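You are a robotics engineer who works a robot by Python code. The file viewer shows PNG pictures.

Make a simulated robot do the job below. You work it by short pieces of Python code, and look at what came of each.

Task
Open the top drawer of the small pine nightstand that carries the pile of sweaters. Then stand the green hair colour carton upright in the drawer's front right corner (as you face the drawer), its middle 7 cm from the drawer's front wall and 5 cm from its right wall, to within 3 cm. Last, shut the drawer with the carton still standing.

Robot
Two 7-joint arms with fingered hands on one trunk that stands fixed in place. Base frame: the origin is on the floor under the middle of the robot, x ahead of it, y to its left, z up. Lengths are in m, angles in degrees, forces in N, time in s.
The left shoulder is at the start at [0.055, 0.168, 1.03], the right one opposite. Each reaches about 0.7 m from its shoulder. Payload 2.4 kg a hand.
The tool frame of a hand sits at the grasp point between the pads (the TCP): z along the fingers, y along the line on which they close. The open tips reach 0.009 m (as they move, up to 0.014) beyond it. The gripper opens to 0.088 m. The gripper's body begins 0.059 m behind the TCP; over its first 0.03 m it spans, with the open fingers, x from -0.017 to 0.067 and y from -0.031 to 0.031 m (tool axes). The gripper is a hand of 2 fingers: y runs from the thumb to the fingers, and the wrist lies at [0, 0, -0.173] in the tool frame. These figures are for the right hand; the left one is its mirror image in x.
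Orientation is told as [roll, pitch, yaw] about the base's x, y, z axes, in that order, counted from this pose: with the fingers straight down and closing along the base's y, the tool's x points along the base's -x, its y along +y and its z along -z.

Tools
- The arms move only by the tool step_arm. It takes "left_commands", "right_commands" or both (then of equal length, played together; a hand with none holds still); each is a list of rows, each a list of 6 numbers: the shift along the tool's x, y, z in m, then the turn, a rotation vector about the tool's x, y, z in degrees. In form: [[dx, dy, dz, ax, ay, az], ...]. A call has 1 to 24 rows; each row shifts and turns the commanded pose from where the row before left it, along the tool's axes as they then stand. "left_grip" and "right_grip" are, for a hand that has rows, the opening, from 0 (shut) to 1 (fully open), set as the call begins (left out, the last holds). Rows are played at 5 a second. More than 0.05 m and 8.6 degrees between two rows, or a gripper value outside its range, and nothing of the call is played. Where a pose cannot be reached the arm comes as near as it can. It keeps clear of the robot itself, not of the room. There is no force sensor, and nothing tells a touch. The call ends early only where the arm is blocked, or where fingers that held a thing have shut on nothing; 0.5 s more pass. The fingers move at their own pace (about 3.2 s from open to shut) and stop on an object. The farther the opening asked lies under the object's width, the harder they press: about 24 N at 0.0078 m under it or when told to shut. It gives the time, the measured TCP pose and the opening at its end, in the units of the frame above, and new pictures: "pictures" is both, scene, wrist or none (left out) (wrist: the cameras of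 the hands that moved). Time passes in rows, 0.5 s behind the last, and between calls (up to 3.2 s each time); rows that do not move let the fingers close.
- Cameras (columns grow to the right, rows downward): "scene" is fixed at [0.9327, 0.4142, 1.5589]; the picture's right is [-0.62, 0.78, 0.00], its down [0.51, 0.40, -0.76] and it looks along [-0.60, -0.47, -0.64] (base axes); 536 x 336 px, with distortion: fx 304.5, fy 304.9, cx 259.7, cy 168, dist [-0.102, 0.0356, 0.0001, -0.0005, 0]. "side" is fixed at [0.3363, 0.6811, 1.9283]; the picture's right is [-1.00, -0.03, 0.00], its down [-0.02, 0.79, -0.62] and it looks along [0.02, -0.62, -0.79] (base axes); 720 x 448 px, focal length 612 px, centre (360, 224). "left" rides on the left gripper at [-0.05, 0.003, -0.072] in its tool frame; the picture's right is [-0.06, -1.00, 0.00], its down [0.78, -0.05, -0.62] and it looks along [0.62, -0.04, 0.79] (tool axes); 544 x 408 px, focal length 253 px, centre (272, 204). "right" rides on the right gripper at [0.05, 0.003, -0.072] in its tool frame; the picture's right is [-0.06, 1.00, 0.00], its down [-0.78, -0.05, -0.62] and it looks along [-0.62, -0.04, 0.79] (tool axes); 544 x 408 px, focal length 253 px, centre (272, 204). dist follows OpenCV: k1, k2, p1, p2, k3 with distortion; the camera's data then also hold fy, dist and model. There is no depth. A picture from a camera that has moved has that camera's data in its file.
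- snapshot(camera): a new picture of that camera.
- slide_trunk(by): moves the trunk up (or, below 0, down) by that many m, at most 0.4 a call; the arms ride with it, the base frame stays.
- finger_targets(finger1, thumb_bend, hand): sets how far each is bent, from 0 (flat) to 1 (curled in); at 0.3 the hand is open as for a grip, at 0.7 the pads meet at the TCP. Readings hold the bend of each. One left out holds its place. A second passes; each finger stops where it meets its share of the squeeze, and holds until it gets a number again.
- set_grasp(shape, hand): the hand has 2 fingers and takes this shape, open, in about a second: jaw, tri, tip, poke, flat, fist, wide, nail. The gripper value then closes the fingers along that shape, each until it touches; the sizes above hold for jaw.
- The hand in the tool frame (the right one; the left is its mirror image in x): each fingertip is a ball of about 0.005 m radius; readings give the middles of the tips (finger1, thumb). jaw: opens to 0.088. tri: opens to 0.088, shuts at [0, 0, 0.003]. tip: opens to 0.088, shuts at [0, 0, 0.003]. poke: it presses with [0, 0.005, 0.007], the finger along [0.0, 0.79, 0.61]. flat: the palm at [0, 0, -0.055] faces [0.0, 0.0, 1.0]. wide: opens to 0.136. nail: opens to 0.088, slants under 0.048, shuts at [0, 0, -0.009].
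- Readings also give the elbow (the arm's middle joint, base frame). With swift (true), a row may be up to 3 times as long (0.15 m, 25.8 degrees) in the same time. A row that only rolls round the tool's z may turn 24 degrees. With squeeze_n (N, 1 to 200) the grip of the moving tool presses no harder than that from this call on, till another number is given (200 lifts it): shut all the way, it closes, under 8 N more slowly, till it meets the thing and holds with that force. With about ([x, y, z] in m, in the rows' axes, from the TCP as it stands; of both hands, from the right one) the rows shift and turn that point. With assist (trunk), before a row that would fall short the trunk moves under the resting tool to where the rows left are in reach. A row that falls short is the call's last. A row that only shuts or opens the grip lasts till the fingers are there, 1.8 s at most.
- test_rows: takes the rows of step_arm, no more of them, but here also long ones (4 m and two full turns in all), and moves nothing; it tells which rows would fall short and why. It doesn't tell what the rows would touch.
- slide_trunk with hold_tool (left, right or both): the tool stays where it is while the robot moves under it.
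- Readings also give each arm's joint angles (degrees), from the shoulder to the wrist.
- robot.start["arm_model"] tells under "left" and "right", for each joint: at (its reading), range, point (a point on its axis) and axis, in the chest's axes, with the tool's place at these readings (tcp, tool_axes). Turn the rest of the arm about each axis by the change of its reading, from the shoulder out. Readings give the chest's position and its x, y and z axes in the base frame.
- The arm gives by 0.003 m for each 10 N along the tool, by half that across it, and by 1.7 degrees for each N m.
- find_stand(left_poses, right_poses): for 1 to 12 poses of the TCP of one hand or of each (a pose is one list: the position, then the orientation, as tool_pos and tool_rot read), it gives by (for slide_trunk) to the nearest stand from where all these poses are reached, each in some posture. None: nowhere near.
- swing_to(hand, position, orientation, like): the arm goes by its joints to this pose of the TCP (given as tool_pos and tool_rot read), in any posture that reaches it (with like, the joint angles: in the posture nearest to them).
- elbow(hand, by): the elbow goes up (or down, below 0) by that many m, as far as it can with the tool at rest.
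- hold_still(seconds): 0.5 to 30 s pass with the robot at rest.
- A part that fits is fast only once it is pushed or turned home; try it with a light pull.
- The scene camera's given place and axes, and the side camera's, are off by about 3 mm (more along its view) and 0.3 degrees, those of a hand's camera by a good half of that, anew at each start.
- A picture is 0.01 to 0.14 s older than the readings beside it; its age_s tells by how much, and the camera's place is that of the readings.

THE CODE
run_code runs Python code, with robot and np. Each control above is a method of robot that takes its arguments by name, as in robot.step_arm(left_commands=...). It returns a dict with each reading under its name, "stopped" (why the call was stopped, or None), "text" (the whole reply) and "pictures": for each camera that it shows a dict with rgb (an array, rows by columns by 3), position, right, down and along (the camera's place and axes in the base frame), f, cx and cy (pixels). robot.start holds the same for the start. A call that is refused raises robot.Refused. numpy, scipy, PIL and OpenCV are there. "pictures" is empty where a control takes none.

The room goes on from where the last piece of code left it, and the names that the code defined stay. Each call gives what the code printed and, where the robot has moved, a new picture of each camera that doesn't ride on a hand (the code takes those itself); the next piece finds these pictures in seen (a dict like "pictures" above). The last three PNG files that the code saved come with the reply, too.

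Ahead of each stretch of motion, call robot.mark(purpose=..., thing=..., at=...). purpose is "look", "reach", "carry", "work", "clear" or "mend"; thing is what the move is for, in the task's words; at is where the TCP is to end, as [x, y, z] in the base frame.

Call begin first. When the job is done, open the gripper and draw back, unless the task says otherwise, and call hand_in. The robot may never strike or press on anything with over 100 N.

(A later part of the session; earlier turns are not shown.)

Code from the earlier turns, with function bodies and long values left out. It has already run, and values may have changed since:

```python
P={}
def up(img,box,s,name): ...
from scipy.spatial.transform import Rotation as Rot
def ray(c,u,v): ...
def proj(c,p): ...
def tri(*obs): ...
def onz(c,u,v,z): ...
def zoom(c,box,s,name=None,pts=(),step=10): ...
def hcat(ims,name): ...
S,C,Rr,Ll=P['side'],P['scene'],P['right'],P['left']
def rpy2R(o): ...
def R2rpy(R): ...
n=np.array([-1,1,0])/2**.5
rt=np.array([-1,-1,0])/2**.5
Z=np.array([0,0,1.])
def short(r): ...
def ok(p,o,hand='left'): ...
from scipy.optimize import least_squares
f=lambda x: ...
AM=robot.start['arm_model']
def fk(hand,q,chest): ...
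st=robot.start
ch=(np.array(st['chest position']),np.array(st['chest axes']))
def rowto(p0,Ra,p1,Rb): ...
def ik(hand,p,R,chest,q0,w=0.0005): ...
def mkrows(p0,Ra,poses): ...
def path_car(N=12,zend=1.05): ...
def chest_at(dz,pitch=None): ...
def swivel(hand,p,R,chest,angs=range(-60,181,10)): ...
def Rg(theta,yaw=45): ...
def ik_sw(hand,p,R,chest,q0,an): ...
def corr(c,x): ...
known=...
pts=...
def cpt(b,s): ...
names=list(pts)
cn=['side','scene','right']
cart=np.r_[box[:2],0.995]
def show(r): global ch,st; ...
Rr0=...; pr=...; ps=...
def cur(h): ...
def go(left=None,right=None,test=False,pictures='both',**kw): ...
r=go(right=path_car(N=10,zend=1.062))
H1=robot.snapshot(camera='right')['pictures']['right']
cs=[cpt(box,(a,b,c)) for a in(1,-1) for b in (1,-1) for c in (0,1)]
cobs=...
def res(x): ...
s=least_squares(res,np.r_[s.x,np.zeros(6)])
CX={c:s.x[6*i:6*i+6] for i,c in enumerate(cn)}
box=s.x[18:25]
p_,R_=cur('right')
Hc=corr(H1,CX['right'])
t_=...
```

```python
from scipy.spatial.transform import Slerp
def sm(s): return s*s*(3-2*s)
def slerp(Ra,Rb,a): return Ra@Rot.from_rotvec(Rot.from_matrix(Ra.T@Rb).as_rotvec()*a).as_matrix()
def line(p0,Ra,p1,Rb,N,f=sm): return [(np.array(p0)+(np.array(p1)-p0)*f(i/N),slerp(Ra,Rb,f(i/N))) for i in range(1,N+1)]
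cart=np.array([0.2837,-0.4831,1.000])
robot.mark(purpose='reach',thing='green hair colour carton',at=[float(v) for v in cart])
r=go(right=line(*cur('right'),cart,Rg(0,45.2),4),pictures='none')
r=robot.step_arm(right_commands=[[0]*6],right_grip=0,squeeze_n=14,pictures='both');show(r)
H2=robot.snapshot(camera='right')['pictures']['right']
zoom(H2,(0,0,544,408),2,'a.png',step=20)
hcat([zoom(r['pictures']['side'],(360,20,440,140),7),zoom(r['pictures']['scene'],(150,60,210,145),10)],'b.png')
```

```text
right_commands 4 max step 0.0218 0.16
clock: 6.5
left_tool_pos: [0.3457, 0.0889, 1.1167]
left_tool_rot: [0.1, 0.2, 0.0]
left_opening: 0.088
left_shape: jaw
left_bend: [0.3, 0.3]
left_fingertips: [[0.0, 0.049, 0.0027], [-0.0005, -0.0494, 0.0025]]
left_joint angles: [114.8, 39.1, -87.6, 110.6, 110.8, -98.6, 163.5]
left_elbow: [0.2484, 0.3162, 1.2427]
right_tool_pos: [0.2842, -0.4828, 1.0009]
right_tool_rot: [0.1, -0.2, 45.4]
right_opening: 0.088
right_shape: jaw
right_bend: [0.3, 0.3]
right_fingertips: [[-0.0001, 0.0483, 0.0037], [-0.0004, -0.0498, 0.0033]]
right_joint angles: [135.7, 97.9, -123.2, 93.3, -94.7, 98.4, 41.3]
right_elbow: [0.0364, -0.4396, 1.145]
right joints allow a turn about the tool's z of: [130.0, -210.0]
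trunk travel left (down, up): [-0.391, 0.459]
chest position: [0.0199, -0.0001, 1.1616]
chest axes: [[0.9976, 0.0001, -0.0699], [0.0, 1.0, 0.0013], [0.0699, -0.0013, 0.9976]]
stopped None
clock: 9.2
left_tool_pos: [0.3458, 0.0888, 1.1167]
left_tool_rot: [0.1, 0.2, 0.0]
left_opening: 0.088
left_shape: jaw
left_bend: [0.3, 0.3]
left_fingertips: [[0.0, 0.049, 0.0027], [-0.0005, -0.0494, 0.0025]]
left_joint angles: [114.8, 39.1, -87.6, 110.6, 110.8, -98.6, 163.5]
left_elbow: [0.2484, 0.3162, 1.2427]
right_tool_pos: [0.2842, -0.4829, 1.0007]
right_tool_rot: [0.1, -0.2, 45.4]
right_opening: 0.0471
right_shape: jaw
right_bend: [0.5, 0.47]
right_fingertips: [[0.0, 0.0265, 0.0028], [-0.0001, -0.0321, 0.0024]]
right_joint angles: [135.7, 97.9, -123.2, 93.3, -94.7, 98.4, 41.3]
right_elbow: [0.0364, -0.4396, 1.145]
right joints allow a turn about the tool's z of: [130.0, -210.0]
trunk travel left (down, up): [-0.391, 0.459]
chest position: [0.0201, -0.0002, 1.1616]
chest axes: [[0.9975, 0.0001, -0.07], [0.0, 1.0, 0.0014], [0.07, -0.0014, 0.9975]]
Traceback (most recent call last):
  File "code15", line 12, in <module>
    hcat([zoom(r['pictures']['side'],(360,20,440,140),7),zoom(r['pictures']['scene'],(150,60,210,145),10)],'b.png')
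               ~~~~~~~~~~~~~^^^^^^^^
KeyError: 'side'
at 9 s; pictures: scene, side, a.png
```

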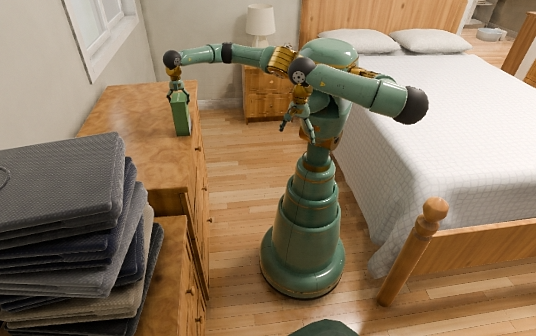

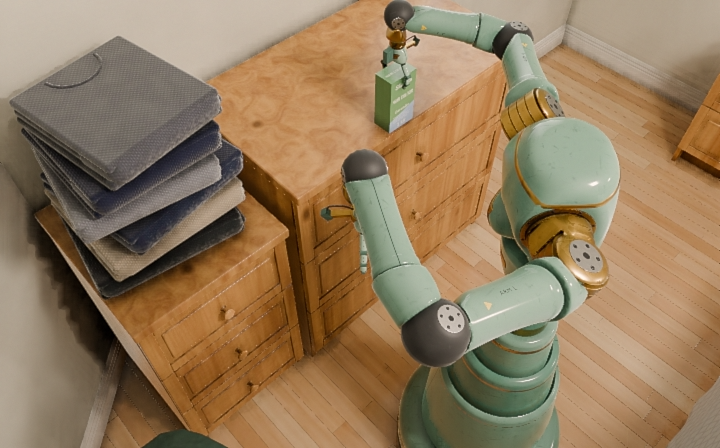

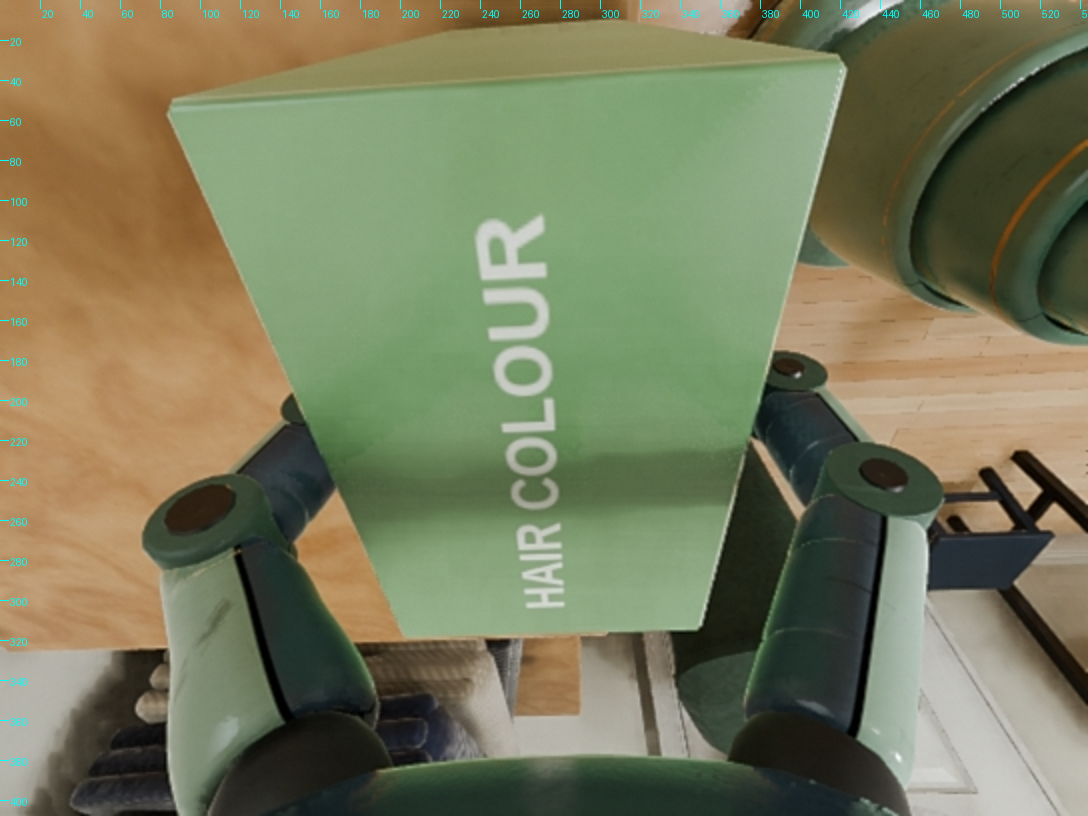

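```python
Sc,Cc,Rc=corr(S,CX['side']),corr(C,CX['scene']),corr(Rr,CX['right'])
H1c,H2c=corr(H1,CX['right']),corr(H2,CX['right'])
def fitbox(cam,obs,dims,x0):
    def f(x):
        R=Rot.from_euler('xyz',x[3:6],degrees=True).as_matrix()
        return np.concatenate([proj(cam,x[:3]+R@np.array([a*dims[0]/2,b*dims[1]/2,(c-1)*dims[2]]))-[u,v] for (a,b,c),u,v in obs])
    s=least_squares(f,x0);return s.x.round(4),s.fun.round(1)
print(fitbox(H2c,[((-1,-1,1),82,52),((-1,1,1),424,28),((1,1,1),351,315),((1,-1,1),201.5,319),((-1,-1,0),222,15),((-1,1,0),303,9.5)],box[4:7],[.284,-.483,1.025,0,0,45]))
print(fitbox(H1c,[(o[0],o[2],o[3]) for o in cobs if o[1]=='right1'],box[4:7],[.284,-.483,1.025,0,0,45]))
print('stool floor',onz(Rc,388,108,0),onz(Rc,420,66,0),onz(H1c,362,195,0),onz(H1c,335,200,0))
for z in [0.5,0.6,0.7,0.8,0.9]: print(z,onz(Rc,480,175,z),onz(H1c,365,308,z),onz(Cc,325,319,z),onz(Sc,180,430,z))
print('sweater top corner',tri((Sc,217,90),(Cc,119,132.5)))
for p in [tri((Sc,217,90),(Cc,119,132.5))[0],tri((Sc,243,186),(Cc,153,209))[0]]: print(p,p@n,p@rt)
def NR(a,b,z): return a*n+b*rt+z*Z
def chest_at(dz):
    a=np.radians(8.2-dz*31.8)
    return (np.array([0.002+0.255*np.sin(a),-0.001,1.0323+dz]),np.array([[np.cos(a),0,-np.sin(a)],[0,1,0],[np.sin(a),0,np.cos(a)]]))
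def best(hand,p,R,chest,q0):
    lo,hi=np.array(AM[hand]['range']).T;out=[]
    q=np.array(q0,float)
    for an in range(100,-1,-10):
        q,c=ik_sw(hand,p,R,chest,q,an)
        if c<1e-5: out.append((np.minimum(q-lo,hi-q).min(),an,q.copy()))
    if not out: return None
    m=max(out,key=lambda t:t[0]);return round(m[0],1),m[1],m[2].round(0),[o[1] for o in out if o[0]>0]
qs=[100,60,-70,95,-80,110,110]
for nn,rr,z in [(-0.38,-0.18,0.88),(-0.42,-0.18,0.88),(-0.40,-0.18,0.85),(-0.40,-0.26,0.87),(-0.39,-0.343,0.87),(-0.39,-0.343,0.66)]:
    for lean in [0,8]:
        R=Rot.from_euler('y',-lean,degrees=True).as_matrix()@Rg(0)
        print(NR(nn,rr,z).round(3),lean,best('right',NR(nn,rr,z),R,chest_at(-0.23),qs))
```

```text
(array([ 0.2844, -0.484 ,  1.0243, -0.8501, -0.3399, 45.0221]), array([-1.3,  0.3,  1. ,  0.6, -0. , -3.1, -0.2, -0.5, -1.2,  1.7,  2.3,
        1.1]))
(array([ 0.2836, -0.4826,  1.0262,  0.0711, -0.0847, 45.1193]), array([-0. , -0.3, -0.1,  0. , -0.6,  0.3,  0.8,  0.2,  0.3,  0.1, -0.3,
       -0.2]))
stool floor [0.7249 0.3011 0.    ] [0.5494 0.4015 0.    ] [0.5477 0.4053 0.    ] [0.6697 0.3203 0.    ]
0.5 [0.8047 0.4561 0.5   ] [0.8077 0.5576 0.5   ] [0.4352 0.3215 0.5   ] [0.7746 0.1863 0.5   ]
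0.6 [0.7373 0.3645 0.6   ] [0.7191 0.3875 0.6   ] [0.4821 0.3306 0.6   ] [0.744  0.2209 0.6   ]
0.7 [0.67   0.2729 0.7   ] [0.6306 0.2175 0.7   ] [0.5291 0.3398 0.7   ] [0.7133 0.2556 0.7   ]
0.8 [0.6026 0.1813 0.8   ] [0.542  0.0474 0.8   ] [0.576  0.3489 0.8   ] [0.6827 0.2902 0.8   ]
0.9 [0.5353 0.0897 0.9   ] [ 0.4534 -0.1226  0.9   ] [0.6229 0.358  0.9   ] [0.652  0.3249 0.9   ]
sweater top corner (array([ 0.6453, -0.2647,  1.1394]), [array([0.3, 1. ]), array([-0.5, -0.6])])
[ 0.6453 -0.2647  1.1394] -0.6434671708797581 -0.26912484091959993
[ 0.633  -0.2457  0.8634] -0.6213347286286193 -0.27386245635354983
[ 0.396 -0.141  0.88 ] 0 (np.float64(10.6), 70, array([ 159.,   38., -111.,   92.,  -48.,  103.,   96.]), [80, 70, 60])
[ 0.396 -0.141  0.88 ] 8 (np.float64(11.0), 80, array([153.,  42., -99.,  98., -58., 104., 102.]), [90, 80, 70])
[ 0.424 -0.17   0.88 ] 0 (np.float64(10.8), 70, array([ 158.,   37., -116.,   84.,  -51.,  104.,   87.]), [80, 70, 60])
[ 0.424 -0.17   0.88 ] 8 (np.float64(11.4), 80, array([ 154.,   43., -104.,   91.,  -60.,  104.,   93.]), [90, 80, 70, 60])
[ 0.41  -0.156  0.85 ] 0 (np.float64(12.7), 70, array([ 157.,   40., -115.,   94.,  -51.,   99.,   93.]), [90, 80, 70, 60])
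[ 0.41  -0.156  0.85 ] 8 (np.float64(15.0), 80, array([ 151.,   45., -102.,  101.,  -61.,  100.,  100.]), [100, 90, 80, 70, 60])
[ 0.467 -0.099  0.87 ] 0 (np.float64(14.6), 60, array([ 152.,   22., -116.,   70.,  -48.,  100.,   87.]), [80, 70, 60, 50, 40, 30])
[ 0.467 -0.099  0.87 ] 8 (np.float64(16.7), 70, array([ 149.,   27., -105.,   79.,  -60.,   98.,   94.]), [90, 80, 70, 60, 50, 40])
[ 0.518 -0.033  0.87 ] 0 (np.float64(9.8), 40, array([ 145.,   -3., -130.,   32.,  -36.,  105.,   73.]), [80, 70, 60, 50, 40, 30])
[ 0.518 -0.033  0.87 ] 8 (np.float64(20.0), 50, array([ 148.,    5., -120.,   50.,  -48.,   95.,   83.]), [90, 80, 70, 60, 50, 40, 30])
[ 0.518 -0.033  0.66 ] 0 (np.float64(33.3), 70, array([ 121.,   15., -108.,   71.,  -71.,   82.,   97.]), [100, 90, 80, 70, 60, 50, 40, 30])
[ 0.518 -0.033  0.66 ] 8 (np.float64(38.5), 70, array([ 122.,   19., -109.,   81.,  -79.,   76.,  105.]), [100, 90, 80, 70, 60, 50, 40, 30])
at 9 s; pictures: none, as the robot has not moved
```

```python
def gam(c,g=0.55):
    c=dict(c);c['rgb']=(255*(c['rgb']/255.)**g).astype(np.uint8);return c
hcat([zoom(gam(Rc),(370,40,544,260),4,step=20),zoom(gam(H1c),(300,180,440,400),4,step=20)],'a.png')
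hcat([zoom(gam(Sc),(120,400,250,448),5),zoom(gam(Cc),(270,300,380,336),6)],'b.png')
print(tri((Rc,458,198),(H1c,338,322)))
```

```text
(array([0.7711, 0.2691, 0.6728]), [array([-1.1,  2.1]), array([ 1.5, -1. ])])
at 9 s; pictures: a.png, b.png
```

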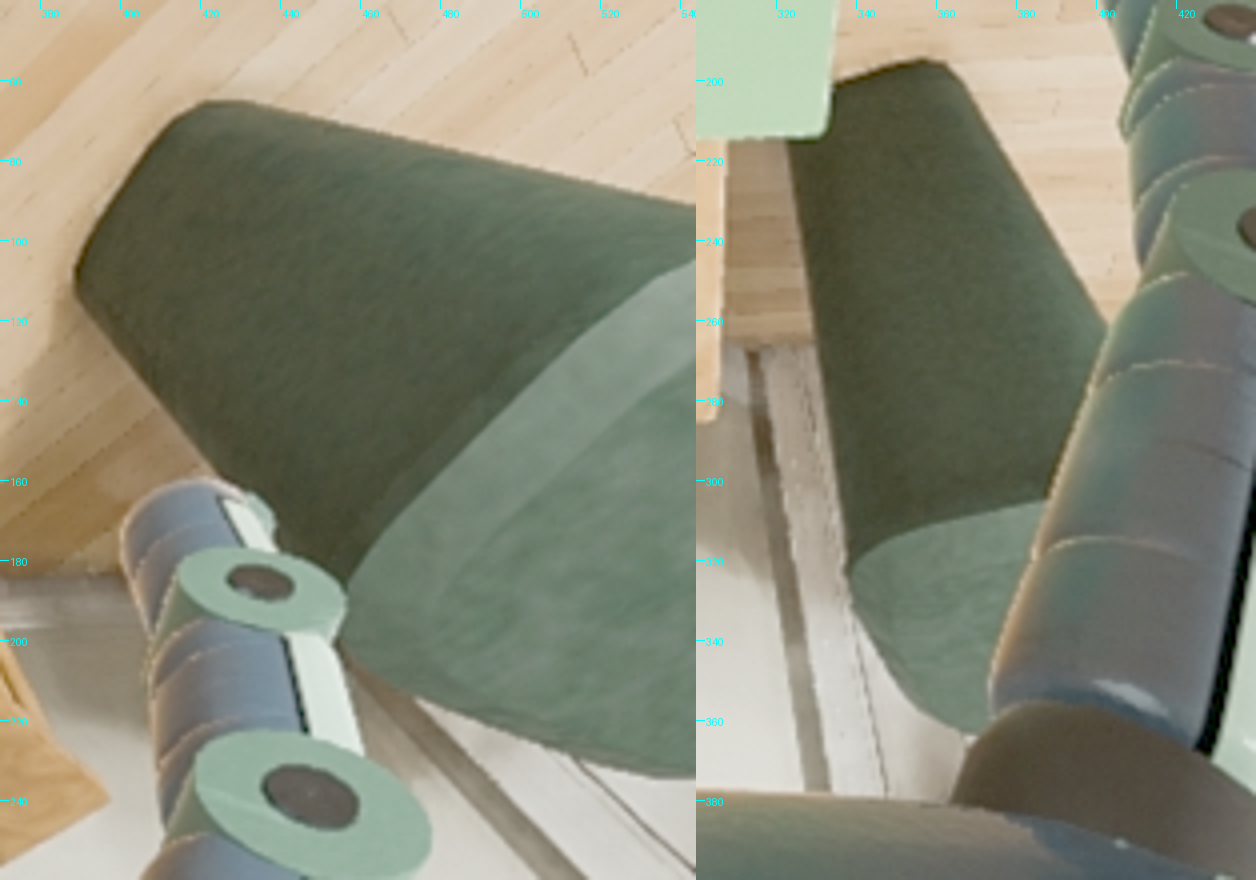

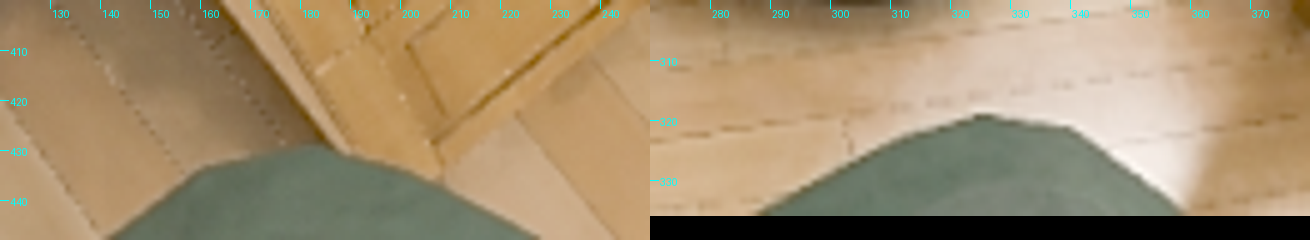

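```python
for z in [0.65,0.68]:
  for cam,L in [(Sc,[(141,448),(160,434),(182,429),(200,433),(228,448)]),(Cc,[(287,336),(311,323),(325,319),(340,321),(359,336)]),(Rc,[(456,189),(480,158),(512,125),(544,104)])]:
    print(z,[(tuple(onz(cam,u,v,z)[:2].round(3).tolist()),round(float(onz(cam,u,v,z)@n),3),round(float(onz(cam,u,v,z)@rt),3)) for u,v in L])
def onplane(c,u,v,nv,d):
    o,dd=ray(c,u,v);p=o+dd*(d-o@nv)/(dd@nv);return p
def nrz(p): return np.array([p@n,p@rt,p[2]]).round(4)
for nm,u,v in [('bot right',281.5,291.5),('bot left',174,371.5),('top right',274,249),('top left',152.5,333),('panel tl',161.5,335.5),('panel br',279.5,283.5)]:
    print(nm,nrz(onplane(Sc,u,v,n,-0.541)))
knob=np.array([0.6775,-0.0586,0.618])
ql=[60,30,-60,50,100,-40,130]
for pit,yaw in [(-90,-45),(-75,-45),(-75,-40)]:
  for d in [-0.008,0.1,0.25]:
    print(pit,yaw,d,best('left',knob+d*n,rpy2R([0,pit,yaw]),chest_at(-0.24),ql))
```

```text
0.65 [((0.801, 0.278), -0.37, -0.763), ((0.769, 0.248), -0.368, -0.719), ((0.725, 0.236), -0.346, -0.679), ((0.685, 0.243), -0.313, -0.657), ((0.622, 0.273), -0.247, -0.633)]
0.65 [((0.615, 0.273), -0.242, -0.628), ((0.541, 0.308), -0.165, -0.6), ((0.506, 0.335), -0.12, -0.595), ((0.484, 0.374), -0.078, -0.607), ((0.49, 0.439), -0.036, -0.657)]
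0.65 [((0.748, 0.271), -0.338, -0.72), ((0.65, 0.295), -0.251, -0.668), ((0.562, 0.333), -0.162, -0.633), ((0.516, 0.381), -0.096, -0.634)]
0.68 [((0.79, 0.287), -0.356, -0.762), ((0.759, 0.258), -0.354, -0.719), ((0.716, 0.246), -0.332, -0.68), ((0.677, 0.254), -0.3, -0.658), ((0.615, 0.282), -0.235, -0.635)]
0.68 [((0.626, 0.278), -0.246, -0.639), ((0.554, 0.312), -0.171, -0.612), ((0.52, 0.338), -0.129, -0.606), ((0.499, 0.376), -0.087, -0.618), ((0.505, 0.438), -0.047, -0.667)]
0.68 [((0.726, 0.246), -0.34, -0.687), ((0.632, 0.269), -0.257, -0.637), ((0.549, 0.305), -0.173, -0.604), ((0.505, 0.35), -0.109, -0.605)]
bot right [-0.541  -0.2711  0.5139]
bot left [-0.541  -0.6101  0.5185]
top right [-0.541  -0.2692  0.7085]
top left [-0.541  -0.6098  0.7169]
panel tl [-0.541  -0.5957  0.6868]
panel br [-0.541  -0.2724  0.5554]
-90 -45 -0.008 (np.float64(26.3), 90, array([ 87.,   3., -94.,  32.,  46.,  23., 126.]), [100, 90, 80, 70, 60, 50, 40])
-90 -45 0.1 (np.float64(56.6), 100, array([ 76.,  34., -80.,  80.,  77.,  11.,  81.]), [100, 90, 80, 70, 60, 50, 40])
-90 -45 0.25 (np.float64(34.3), 100, array([ 48.,  60., -55., 110.,  45.,   8., 104.]), [100, 90, 80, 70, 60])
-75 -45 -0.008 (np.float64(-140.0), 40, array([ 107.,   -1., -142.,   41.,  -94.,  -21.,  312.]), [])
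-75 -45 0.1 (np.float64(57.9), 100, array([ 82.,  35., -80.,  85.,  49., -10., 112.]), [100, 90])
-75 -45 0.25 (np.float64(29.5), 90, array([ 73.,  66., -78., 115.,  27.,  -6., 134.]), [100, 90])
-75 -40 -0.008 (np.float64(-86.5), 90, array([ 92.,   8., -94.,  46., -85.,   2., 259.]), [])
-75 -40 0.1 (np.float64(30.0), 100, array([ 82.,  35., -80.,  88.,  21., -15., 142.]), [100, 90])
-75 -40 0.25 (np.float64(26.4), 100, array([ 55.,  63., -57., 118.,  30., -15., 126.]), [100, 90])
at 9 s; pictures: none, as the robot has not moved
```

```python
def emu(p,R,dz):
    c=chest_at(dz);A=np.array(c[1]);B=np.array(ch[1])
    U,_,V=np.linalg.svd(B.T@A);M=U@V
    return ch[0]+M@(np.array(p)-c[0]),M@R
DZ=-0.24
def lean(a): return Rot.from_euler('y',-a,degrees=True).as_matrix()@Rg(0)
p0,Ra=cur('right');print(nrz(p0))
wait=NR(-0.40,-0.18,0.88)
seq=[(p0+0.03*Z,Ra),(NR(-0.43,0.0,1.03),Rg(0)),(NR(-0.40,-0.12,0.96),Rg(0)),(wait,Rg(0))]+[emu(wait,Rg(0),dz) for dz in np.linspace(0.05,DZ,4)]
seq+=[emu(NR(-0.41,-0.335,0.87),lean(8),DZ),emu(NR(-0.41,-0.335,0.78),lean(0),DZ),emu(NR(-0.41,-0.335,0.65),lean(0),DZ),emu(NR(-0.41,-0.335,0.8),lean(0),DZ)]
print(robot.test_rows(right_commands=mkrows(p0,Ra,seq))['text'])
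for pit,yaw in [(-90,-45),(-82,-45),(-75,-45),(-75,-40),(-65,-45)]:
    RL=rpy2R([0,pit,yaw])
    look=knob+0.10*n+0.02*Z
    seq=[(look+(0.13-DZ)*Z,RL),emu(look,RL,DZ)]+[emu(knob+d*n,RL,DZ) for d in [0.04,-0.012,0.1,0.22,0.1,-0.012,0.1]]
    print(pit,yaw,robot.test_rows(left_commands=mkrows(*cur('left'),seq))['text'])
```

```text
[-0.5424  0.1405  1.0007]
every row is in reach
right fingertips at the last pose, as now bent (base frame): [[0.446, -0.032, 1.253], [0.487, -0.073, 1.262]]
-90 -45 every row is in reach
left fingertips at the last pose, as now bent (base frame): [[0.615, 0.046, 1.109], [0.547, -0.024, 1.095]]
-82 -45 every row is in reach
left fingertips at the last pose, as now bent (base frame): [[0.615, 0.046, 1.109], [0.547, -0.024, 1.094]]
-75 -45 every row is in reach
left fingertips at the last pose, as now bent (base frame): [[0.615, 0.046, 1.108], [0.547, -0.024, 1.094]]
-75 -40 every row is in reach
left fingertips at the last pose, as now bent (base frame): [[0.612, 0.05, 1.108], [0.55, -0.026, 1.095]]
-65 -45 every row is in reach
left fingertips at the last pose, as now bent (base frame): [[0.615, 0.047, 1.108], [0.547, -0.023, 1.093]]
at 9 s; pictures: scene, side
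```

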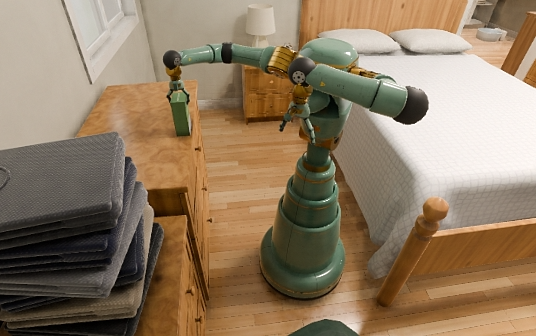

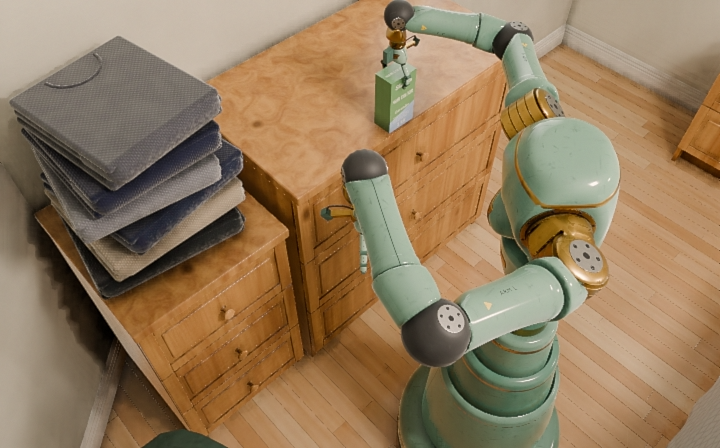

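```python
from scipy.interpolate import BSpline
def trap(s,a=0.25):
    v=1/(1-a)
    return v*s*s/(2*a) if s<a else (1-v*(1-s)**2/(2*a) if s>1-a else v*(s-a/2))
def spl(cps,N,f=trap):
    cps=np.array(cps);k=min(3,len(cps)-1);m=len(cps)
    t=np.r_[[0]*k,np.linspace(0,1,m-k+1),[1]*k];u=np.linspace(0,1,400);X=BSpline(t,cps,k)(u)
    L=np.r_[0,np.cumsum(np.linalg.norm(np.diff(X,axis=0),axis=1))];L/=L[-1]
    return [np.array([np.interp(f(i/N),L,X[:,j]) for j in range(3)]) for i in range(1,N+1)]
N=16
RL=rpy2R([0,-90,-45])
p0,Ra=cur('right')
rp=spl([p0,p0+0.045*Z,NR(-0.48,0.10,1.055),NR(-0.40,-0.03,1.0),wait],N)
print([nrz(p).round(3).tolist() for p in rp])
rpath=[(p,slerp(Ra,Rg(0),(i+1)/N)) for i,p in enumerate(rp)]
lpre=knob+0.10*n+0.37*Z
lpath=line(*cur('left'),lpre,RL,N,trap)
robot.mark(purpose='carry',thing='green hair colour carton',at=[float(v) for v in wait])
r=go(left=lpath,right=rpath,left_grip=0.7)
H3=robot.snapshot(camera='right')['pictures']['right'];L3=robot.snapshot(camera='left')['pictures']['left']
zoom(H3,(0,0,544,408),2,'a.png',step=20);zoom(L3,(0,0,544,408),2,'b.png',step=20,pts=[knob])
```

```text
[[-0.542, 0.14, 1.005], [-0.54, 0.139, 1.019], [-0.53, 0.131, 1.037], [-0.506, 0.111, 1.044], [-0.481, 0.084, 1.041], [-0.459, 0.056, 1.032], [-0.441, 0.027, 1.02], [-0.427, -0.003, 1.005], [-0.417, -0.033, 0.987], [-0.41, -0.063, 0.967], [-0.405, -0.093, 0.946], [-0.402, -0.122, 0.925], [-0.401, -0.148, 0.906], [-0.4, -0.166, 0.891], [-0.4, -0.176, 0.883], [-0.4, -0.18, 0.88]]
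left_commands 16 max step 0.0251 8.22
right_commands 16 max step 0.0366 0.03
clock: 13.6
left_tool_pos: [0.6079, 0.0124, 0.9882]
left_tool_rot: [87.1, -90.0, -132.2]
left_opening: 0.0592
left_shape: jaw
left_bend: [0.42, 0.44]
left_fingertips: [[0.0008, 0.0361, 0.0042], [0.0002, -0.0357, 0.0023]]
left_joint angles: [64.4, 24.1, -72.1, 61.0, 14.2, 13.6, 139.0]
left_elbow: [0.2659, 0.2547, 1.0424]
right_tool_pos: [0.4091, -0.1556, 0.8788]
right_tool_rot: [-0.2, 0.1, 45.0]
right_opening: 0.0471
right_shape: jaw
right_bend: [0.5, 0.47]
right_fingertips: [[0.0, 0.0265, 0.0028], [-0.0001, -0.0321, 0.0024]]
right_joint angles: [99.0, 40.5, -120.0, 97.8, -89.9, 63.2, 101.3]
right_elbow: [0.2576, -0.324, 1.1685]
left joints allow a turn about the tool's z of: [360.0, -60.0]
right joints allow a turn about the tool's z of: [70.0, -270.0]
trunk travel left (down, up): [-0.391, 0.459]
chest position: [0.0219, 0.0002, 1.1608]
chest axes: [[0.9974, 0.0, -0.0718], [0.0, 1.0, 0.0004], [0.0718, -0.0004, 0.9974]]
stopped None
at 14 s; pictures: scene, side, a.png, b.png
```

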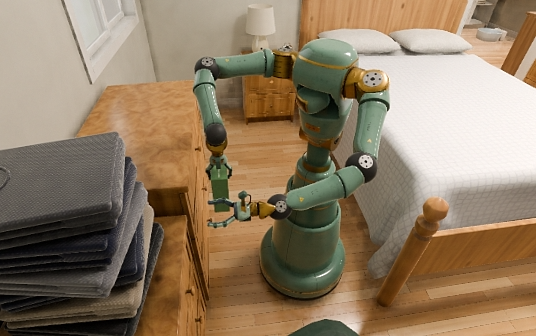

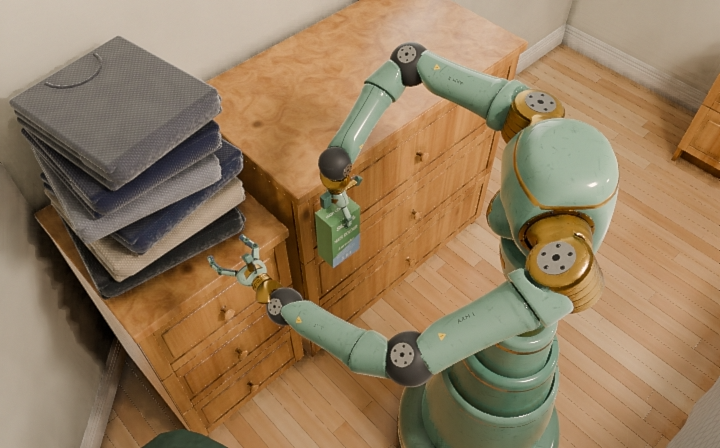

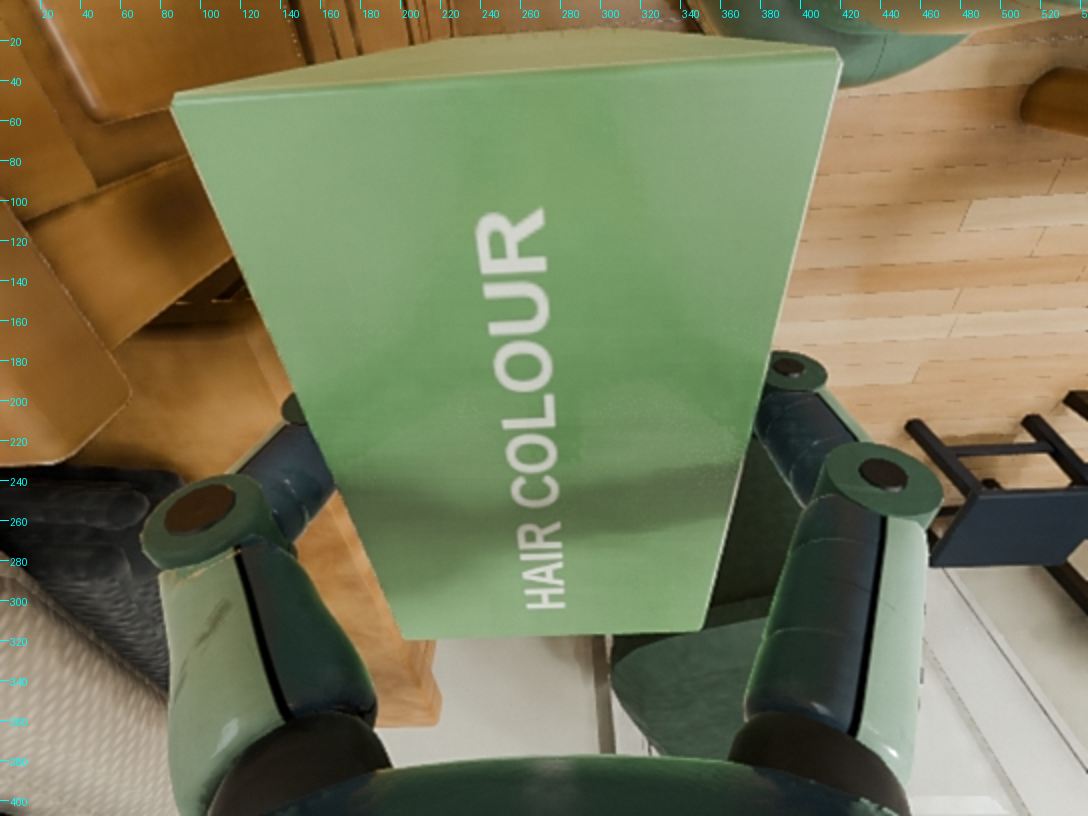

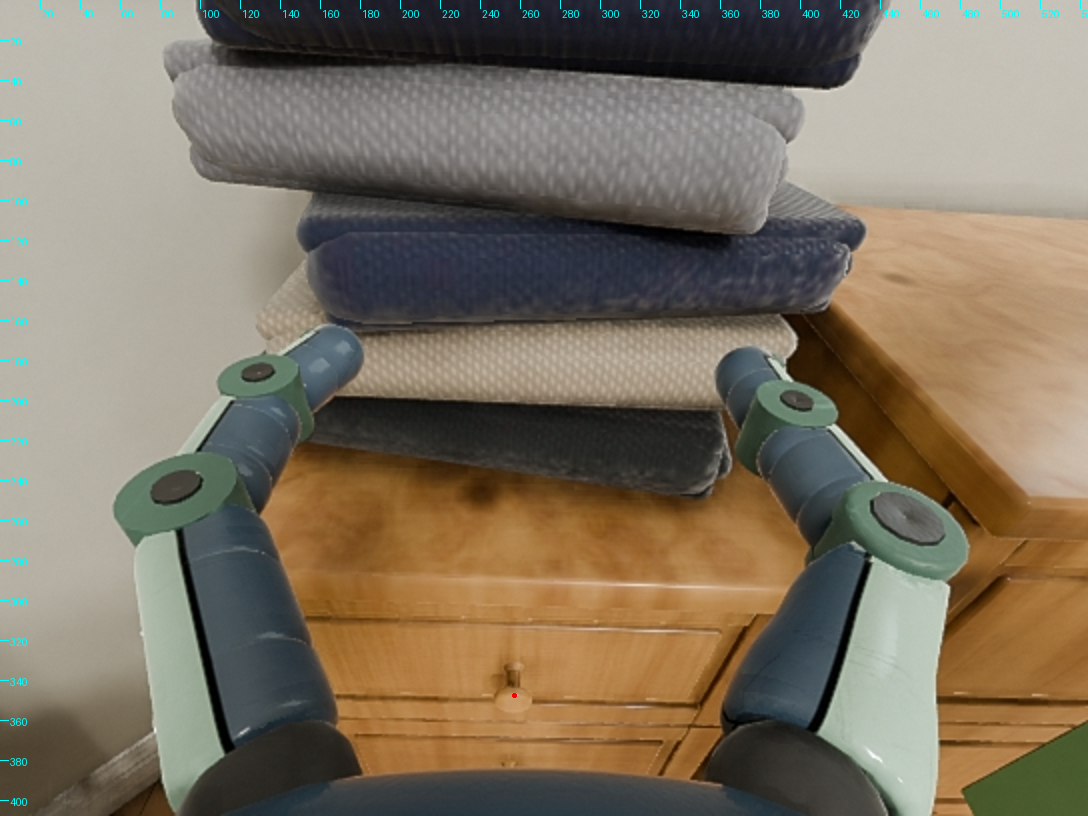

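```python
p0,Ra=cur('right')
seq=[emu(wait,Rg(0),dz) for dz in np.linspace(0.05,DZ,4)]
seq+=[emu(NR(-0.41,-0.335,0.87),lean(8),DZ),emu(NR(-0.41,-0.335,0.78),lean(0),DZ),emu(NR(-0.41,-0.335,0.65),lean(0),DZ),emu(NR(-0.41,-0.335,0.8),lean(0),DZ)]
t1=robot.test_rows(right_commands=mkrows(p0,Ra,seq))['text'];print(t1)
seq=[emu(knob+d*n,RL,DZ) for d in [0.1,0.04,-0.012,0.1,0.22,0.1,-0.012,0.1]]
t2=robot.test_rows(left_commands=mkrows(*cur('left'),seq))['text'];print(t2)
if t1.startswith('every') and t2.startswith('every'):
    robot.mark(purpose='reach',thing='knob of the top drawer',at=[float(v) for v in knob+0.1*n])
    r=robot.slide_trunk(by=-0.37,hold_tool='right');show(r);print(r['stopped'])
    L4=robot.snapshot(camera='left')['pictures']['left']
    zoom(L4,(0,0,544,408),2,'b.png',step=20,pts=[knob])
```

```text
every row is in reach
right fingertips at the last pose, as now bent (base frame): [[0.449, -0.033, 1.253], [0.49, -0.075, 1.262]]
every row is in reach
left fingertips at the last pose, as now bent (base frame): [[0.607, 0.037, 1.106], [0.557, -0.014, 1.095]]
clock: 20.2
left_tool_pos: [0.6058, 0.0128, 0.6193]
left_tool_rot: [70.7, -89.9, -115.6]
left_opening: 0.0592
left_shape: jaw
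left_bend: [0.42, 0.44]
left_fingertips: [[0.0008, 0.0361, 0.0042], [0.0002, -0.0357, 0.0023]]
left_joint angles: [66.6, 33.6, -58.7, 89.9, 44.1, -2.0, 100.0]
left_elbow: [0.2873, 0.2991, 0.6289]
right_tool_pos: [0.409, -0.1562, 0.8786]
right_tool_rot: [-0.2, 0.2, 45.0]
right_opening: 0.0471
right_shape: jaw
right_bend: [0.5, 0.47]
right_fingertips: [[0.0, 0.0265, 0.0028], [-0.0001, -0.0321, 0.0024]]
right_joint angles: [156.8, 42.2, -94.8, 92.6, -53.7, 113.4, 101.5]
right_elbow: [0.2639, -0.3294, 0.9384]
trunk travel left (down, up): [-0.021, 0.829]
chest position: [0.0943, -0.0009, 0.7932]
chest axes: [[0.9312, 0.0001, -0.3645], [0.0, 1.0, 0.0003], [0.3645, -0.0003, 0.9312]]
None
at 20 s; pictures: scene, side, b.png
```

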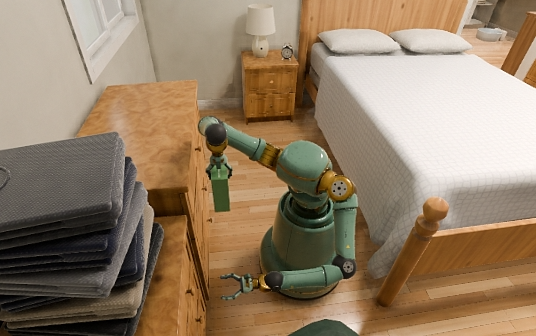

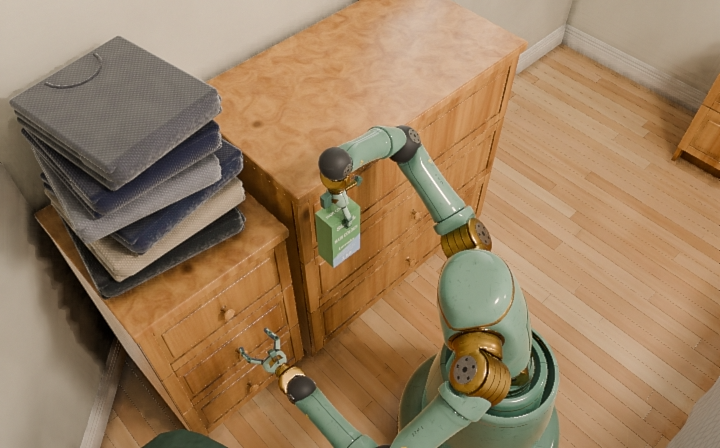

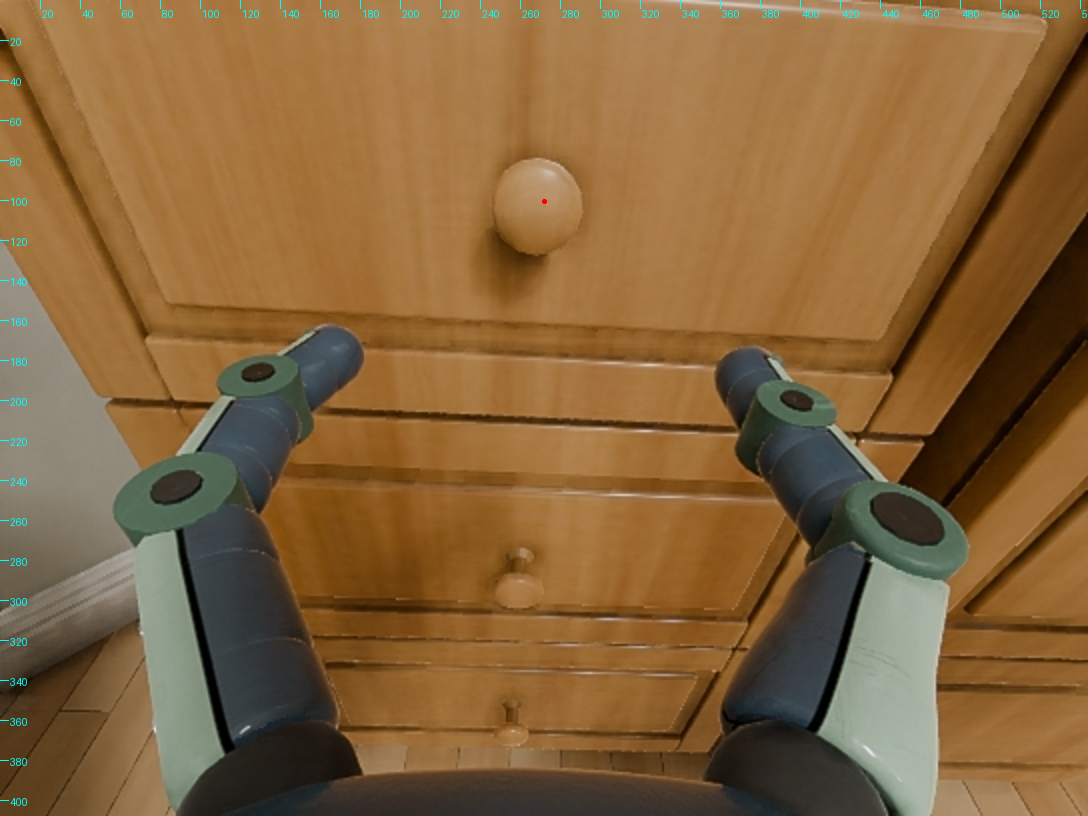

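```python
hcat([zoom(L3,(235,320,280,365),12,step=5),zoom(L4,(235,265,280,310),12,step=5),zoom(L4,(235,68,305,138),7,step=10)],'a.png')
k=tri((L3,256.7,349.5),(L4,269,102.5));print(k,nrz(k[0]))
print('dia',44.5/L4['f']*((k[0]-L4['position'])@L4['along']))
for nm,u,v in [('knob base L3',257,334.5)]:
    print(nm,nrz(onz(L3,u,v,k[0][2])))
print('knob2',nrz(onz(L4,259.5,295,k[0][2]-0.221)),nrz(onz(L4,260,278,k[0][2]-0.221)))
for u,v in [(53.5,200),(90,202),(430,219),(461.5,219.5)]: print(nrz(onz(L4,u,v,0.51)))
S5=robot.snapshot(camera='side')['pictures']['side'];C5=robot.snapshot(camera='scene')['pictures']['scene']
p_,R_=cur('left');tp=[p_+R_@np.array(t_) for t_ in st['left_fingertips']]
hcat([zoom(corr(S5,CX['side']),(210,295,300,385),8,pts=tp+[k[0]]),zoom(corr(C5,CX['scene']),(175,260,265,320),8,pts=tp+[k[0]])],'b.png')
print([proj(L4,t_) for t_ in tp])
```

```text
(array([ 0.6765, -0.0556,  0.6177]), [array([-0.4, -0. ]), array([0.9, 0. ])]) [-0.5177 -0.439   0.6177]
dia 0.029034486162652983
knob base L3 [-0.5404 -0.4391  0.6177]
knob2 [-0.5163 -0.4388  0.3967] [-0.54   -0.439   0.3967]
[-0.5375 -0.6382  0.51  ]
[-0.5371 -0.6043  0.51  ]
[-0.5363 -0.273   0.51  ]
[-0.5379 -0.2396  0.51  ]
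[array([170.54616558, 175.01026665]), array([372.48356527, 187.28166432])]
at 20 s; pictures: a.png, b.png
```

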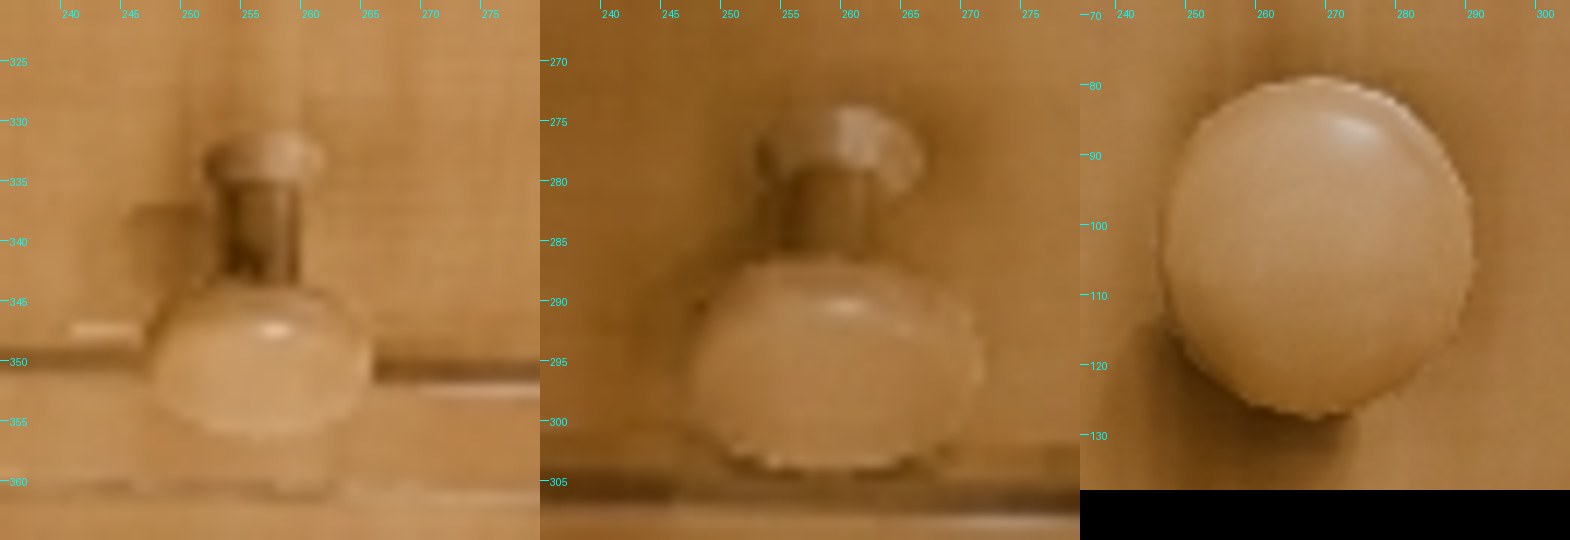

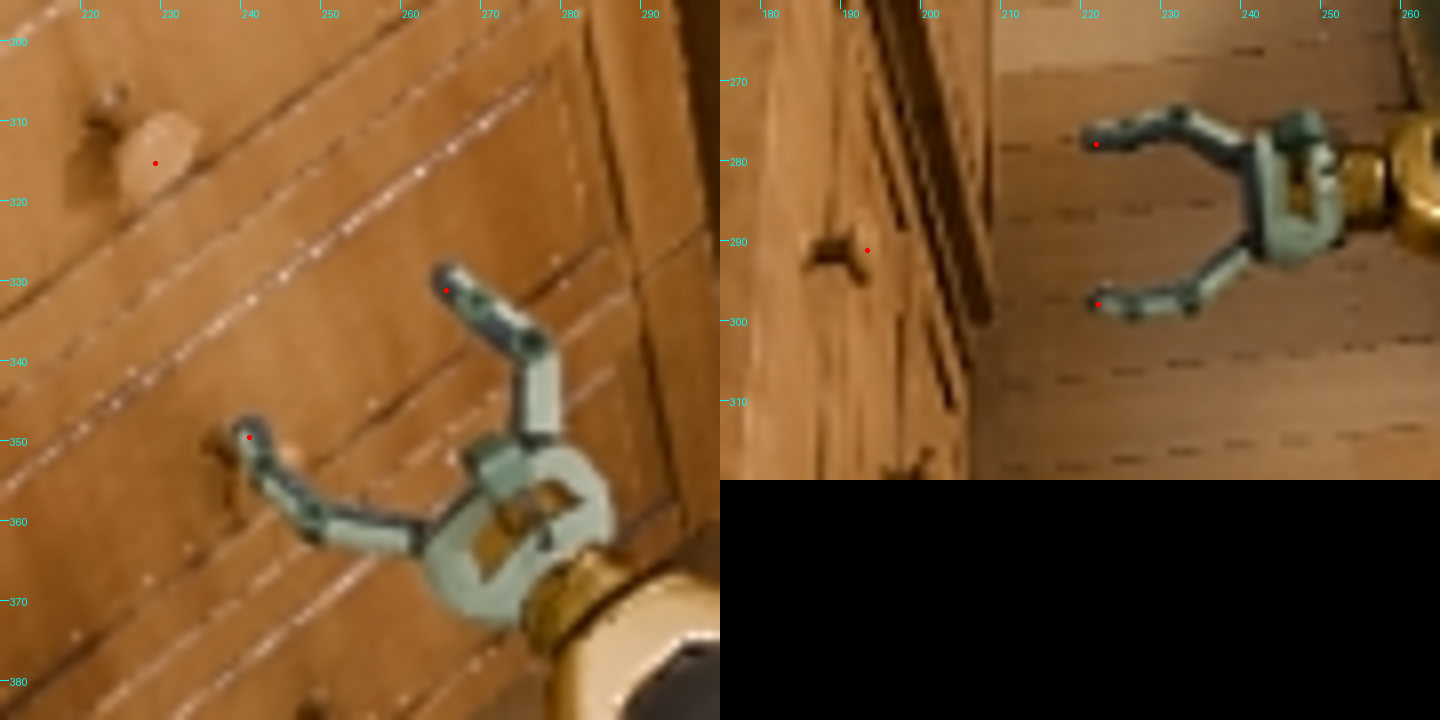

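```python
kg=NR(-0.528,-0.439,0.6177)
robot.mark(purpose='reach',thing='knob of the top drawer',at=[float(v) for v in kg])
print(robot.test_rows(left_commands=mkrows(*cur('left'),line(*cur('left'),kg,RL,6)+line(kg,RL,kg+0.22*n,RL,9)+line(kg+0.22*n,RL,kg-0.006*n,RL,9)))['text'])
r=go(left=line(*cur('left'),kg,RL,6))
def snaps():
    return corr(robot.snapshot(camera='side')['pictures']['side'],CX['side']),corr(robot.snapshot(camera='scene')['pictures']['scene'],CX['scene']),robot.snapshot(camera='left')['pictures']['left'],corr(robot.snapshot(camera='right')['pictures']['right'],CX['right'])
S6,C6,L6,H6=snaps()
print(nrz(cur('left')[0]))
zoom(L6,(0,0,544,408),2,'a.png',step=20,pts=[k[0]])
hcat([zoom(S6,(195,280,285,370),8),zoom(C6,(165,260,255,320),8)],'b.png')
```

```text
every row is in reach
left fingertips at the last pose, as now bent (base frame): [[0.718, -0.045, 0.618], [0.666, -0.095, 0.618]]
left_commands 6 max step 0.0262 0.03
clock: 21.8
left_tool_pos: [0.6846, -0.0639, 0.6181]
left_tool_rot: [80.0, -89.8, -125.1]
left_opening: 0.0592
left_shape: jaw
left_bend: [0.42, 0.44]
left_fingertips: [[0.0008, 0.0361, 0.0042], [0.0002, -0.0357, 0.0023]]
left_joint angles: [87.4, 11.9, -81.5, 52.0, 48.0, 12.6, 110.8]
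left_elbow: [0.3609, 0.1978, 0.6799]
right_tool_pos: [0.4091, -0.1567, 0.8783]
right_tool_rot: [-0.2, 0.1, 45.1]
right_opening: 0.0471
right_shape: jaw
right_bend: [0.5, 0.47]
right_fingertips: [[0.0, 0.0265, 0.0028], [-0.0001, -0.0321, 0.0024]]
right_joint angles: [156.8, 42.3, -94.8, 92.7, -53.7, 113.4, 101.6]
right_elbow: [0.2639, -0.3294, 0.9384]
left joints allow a turn about the tool's z of: [360.0, -70.0]
trunk travel left (down, up): [-0.021, 0.829]
chest position: [0.0947, -0.0014, 0.7931]
chest axes: [[0.9311, 0.0004, -0.3649], [-0.0001, 1.0, 0.0009], [0.3649, -0.0008, 0.9311]]
stopped None
[-0.5293 -0.4389  0.6181]
at 22 s; pictures: scene, side, a.png, b.png
```

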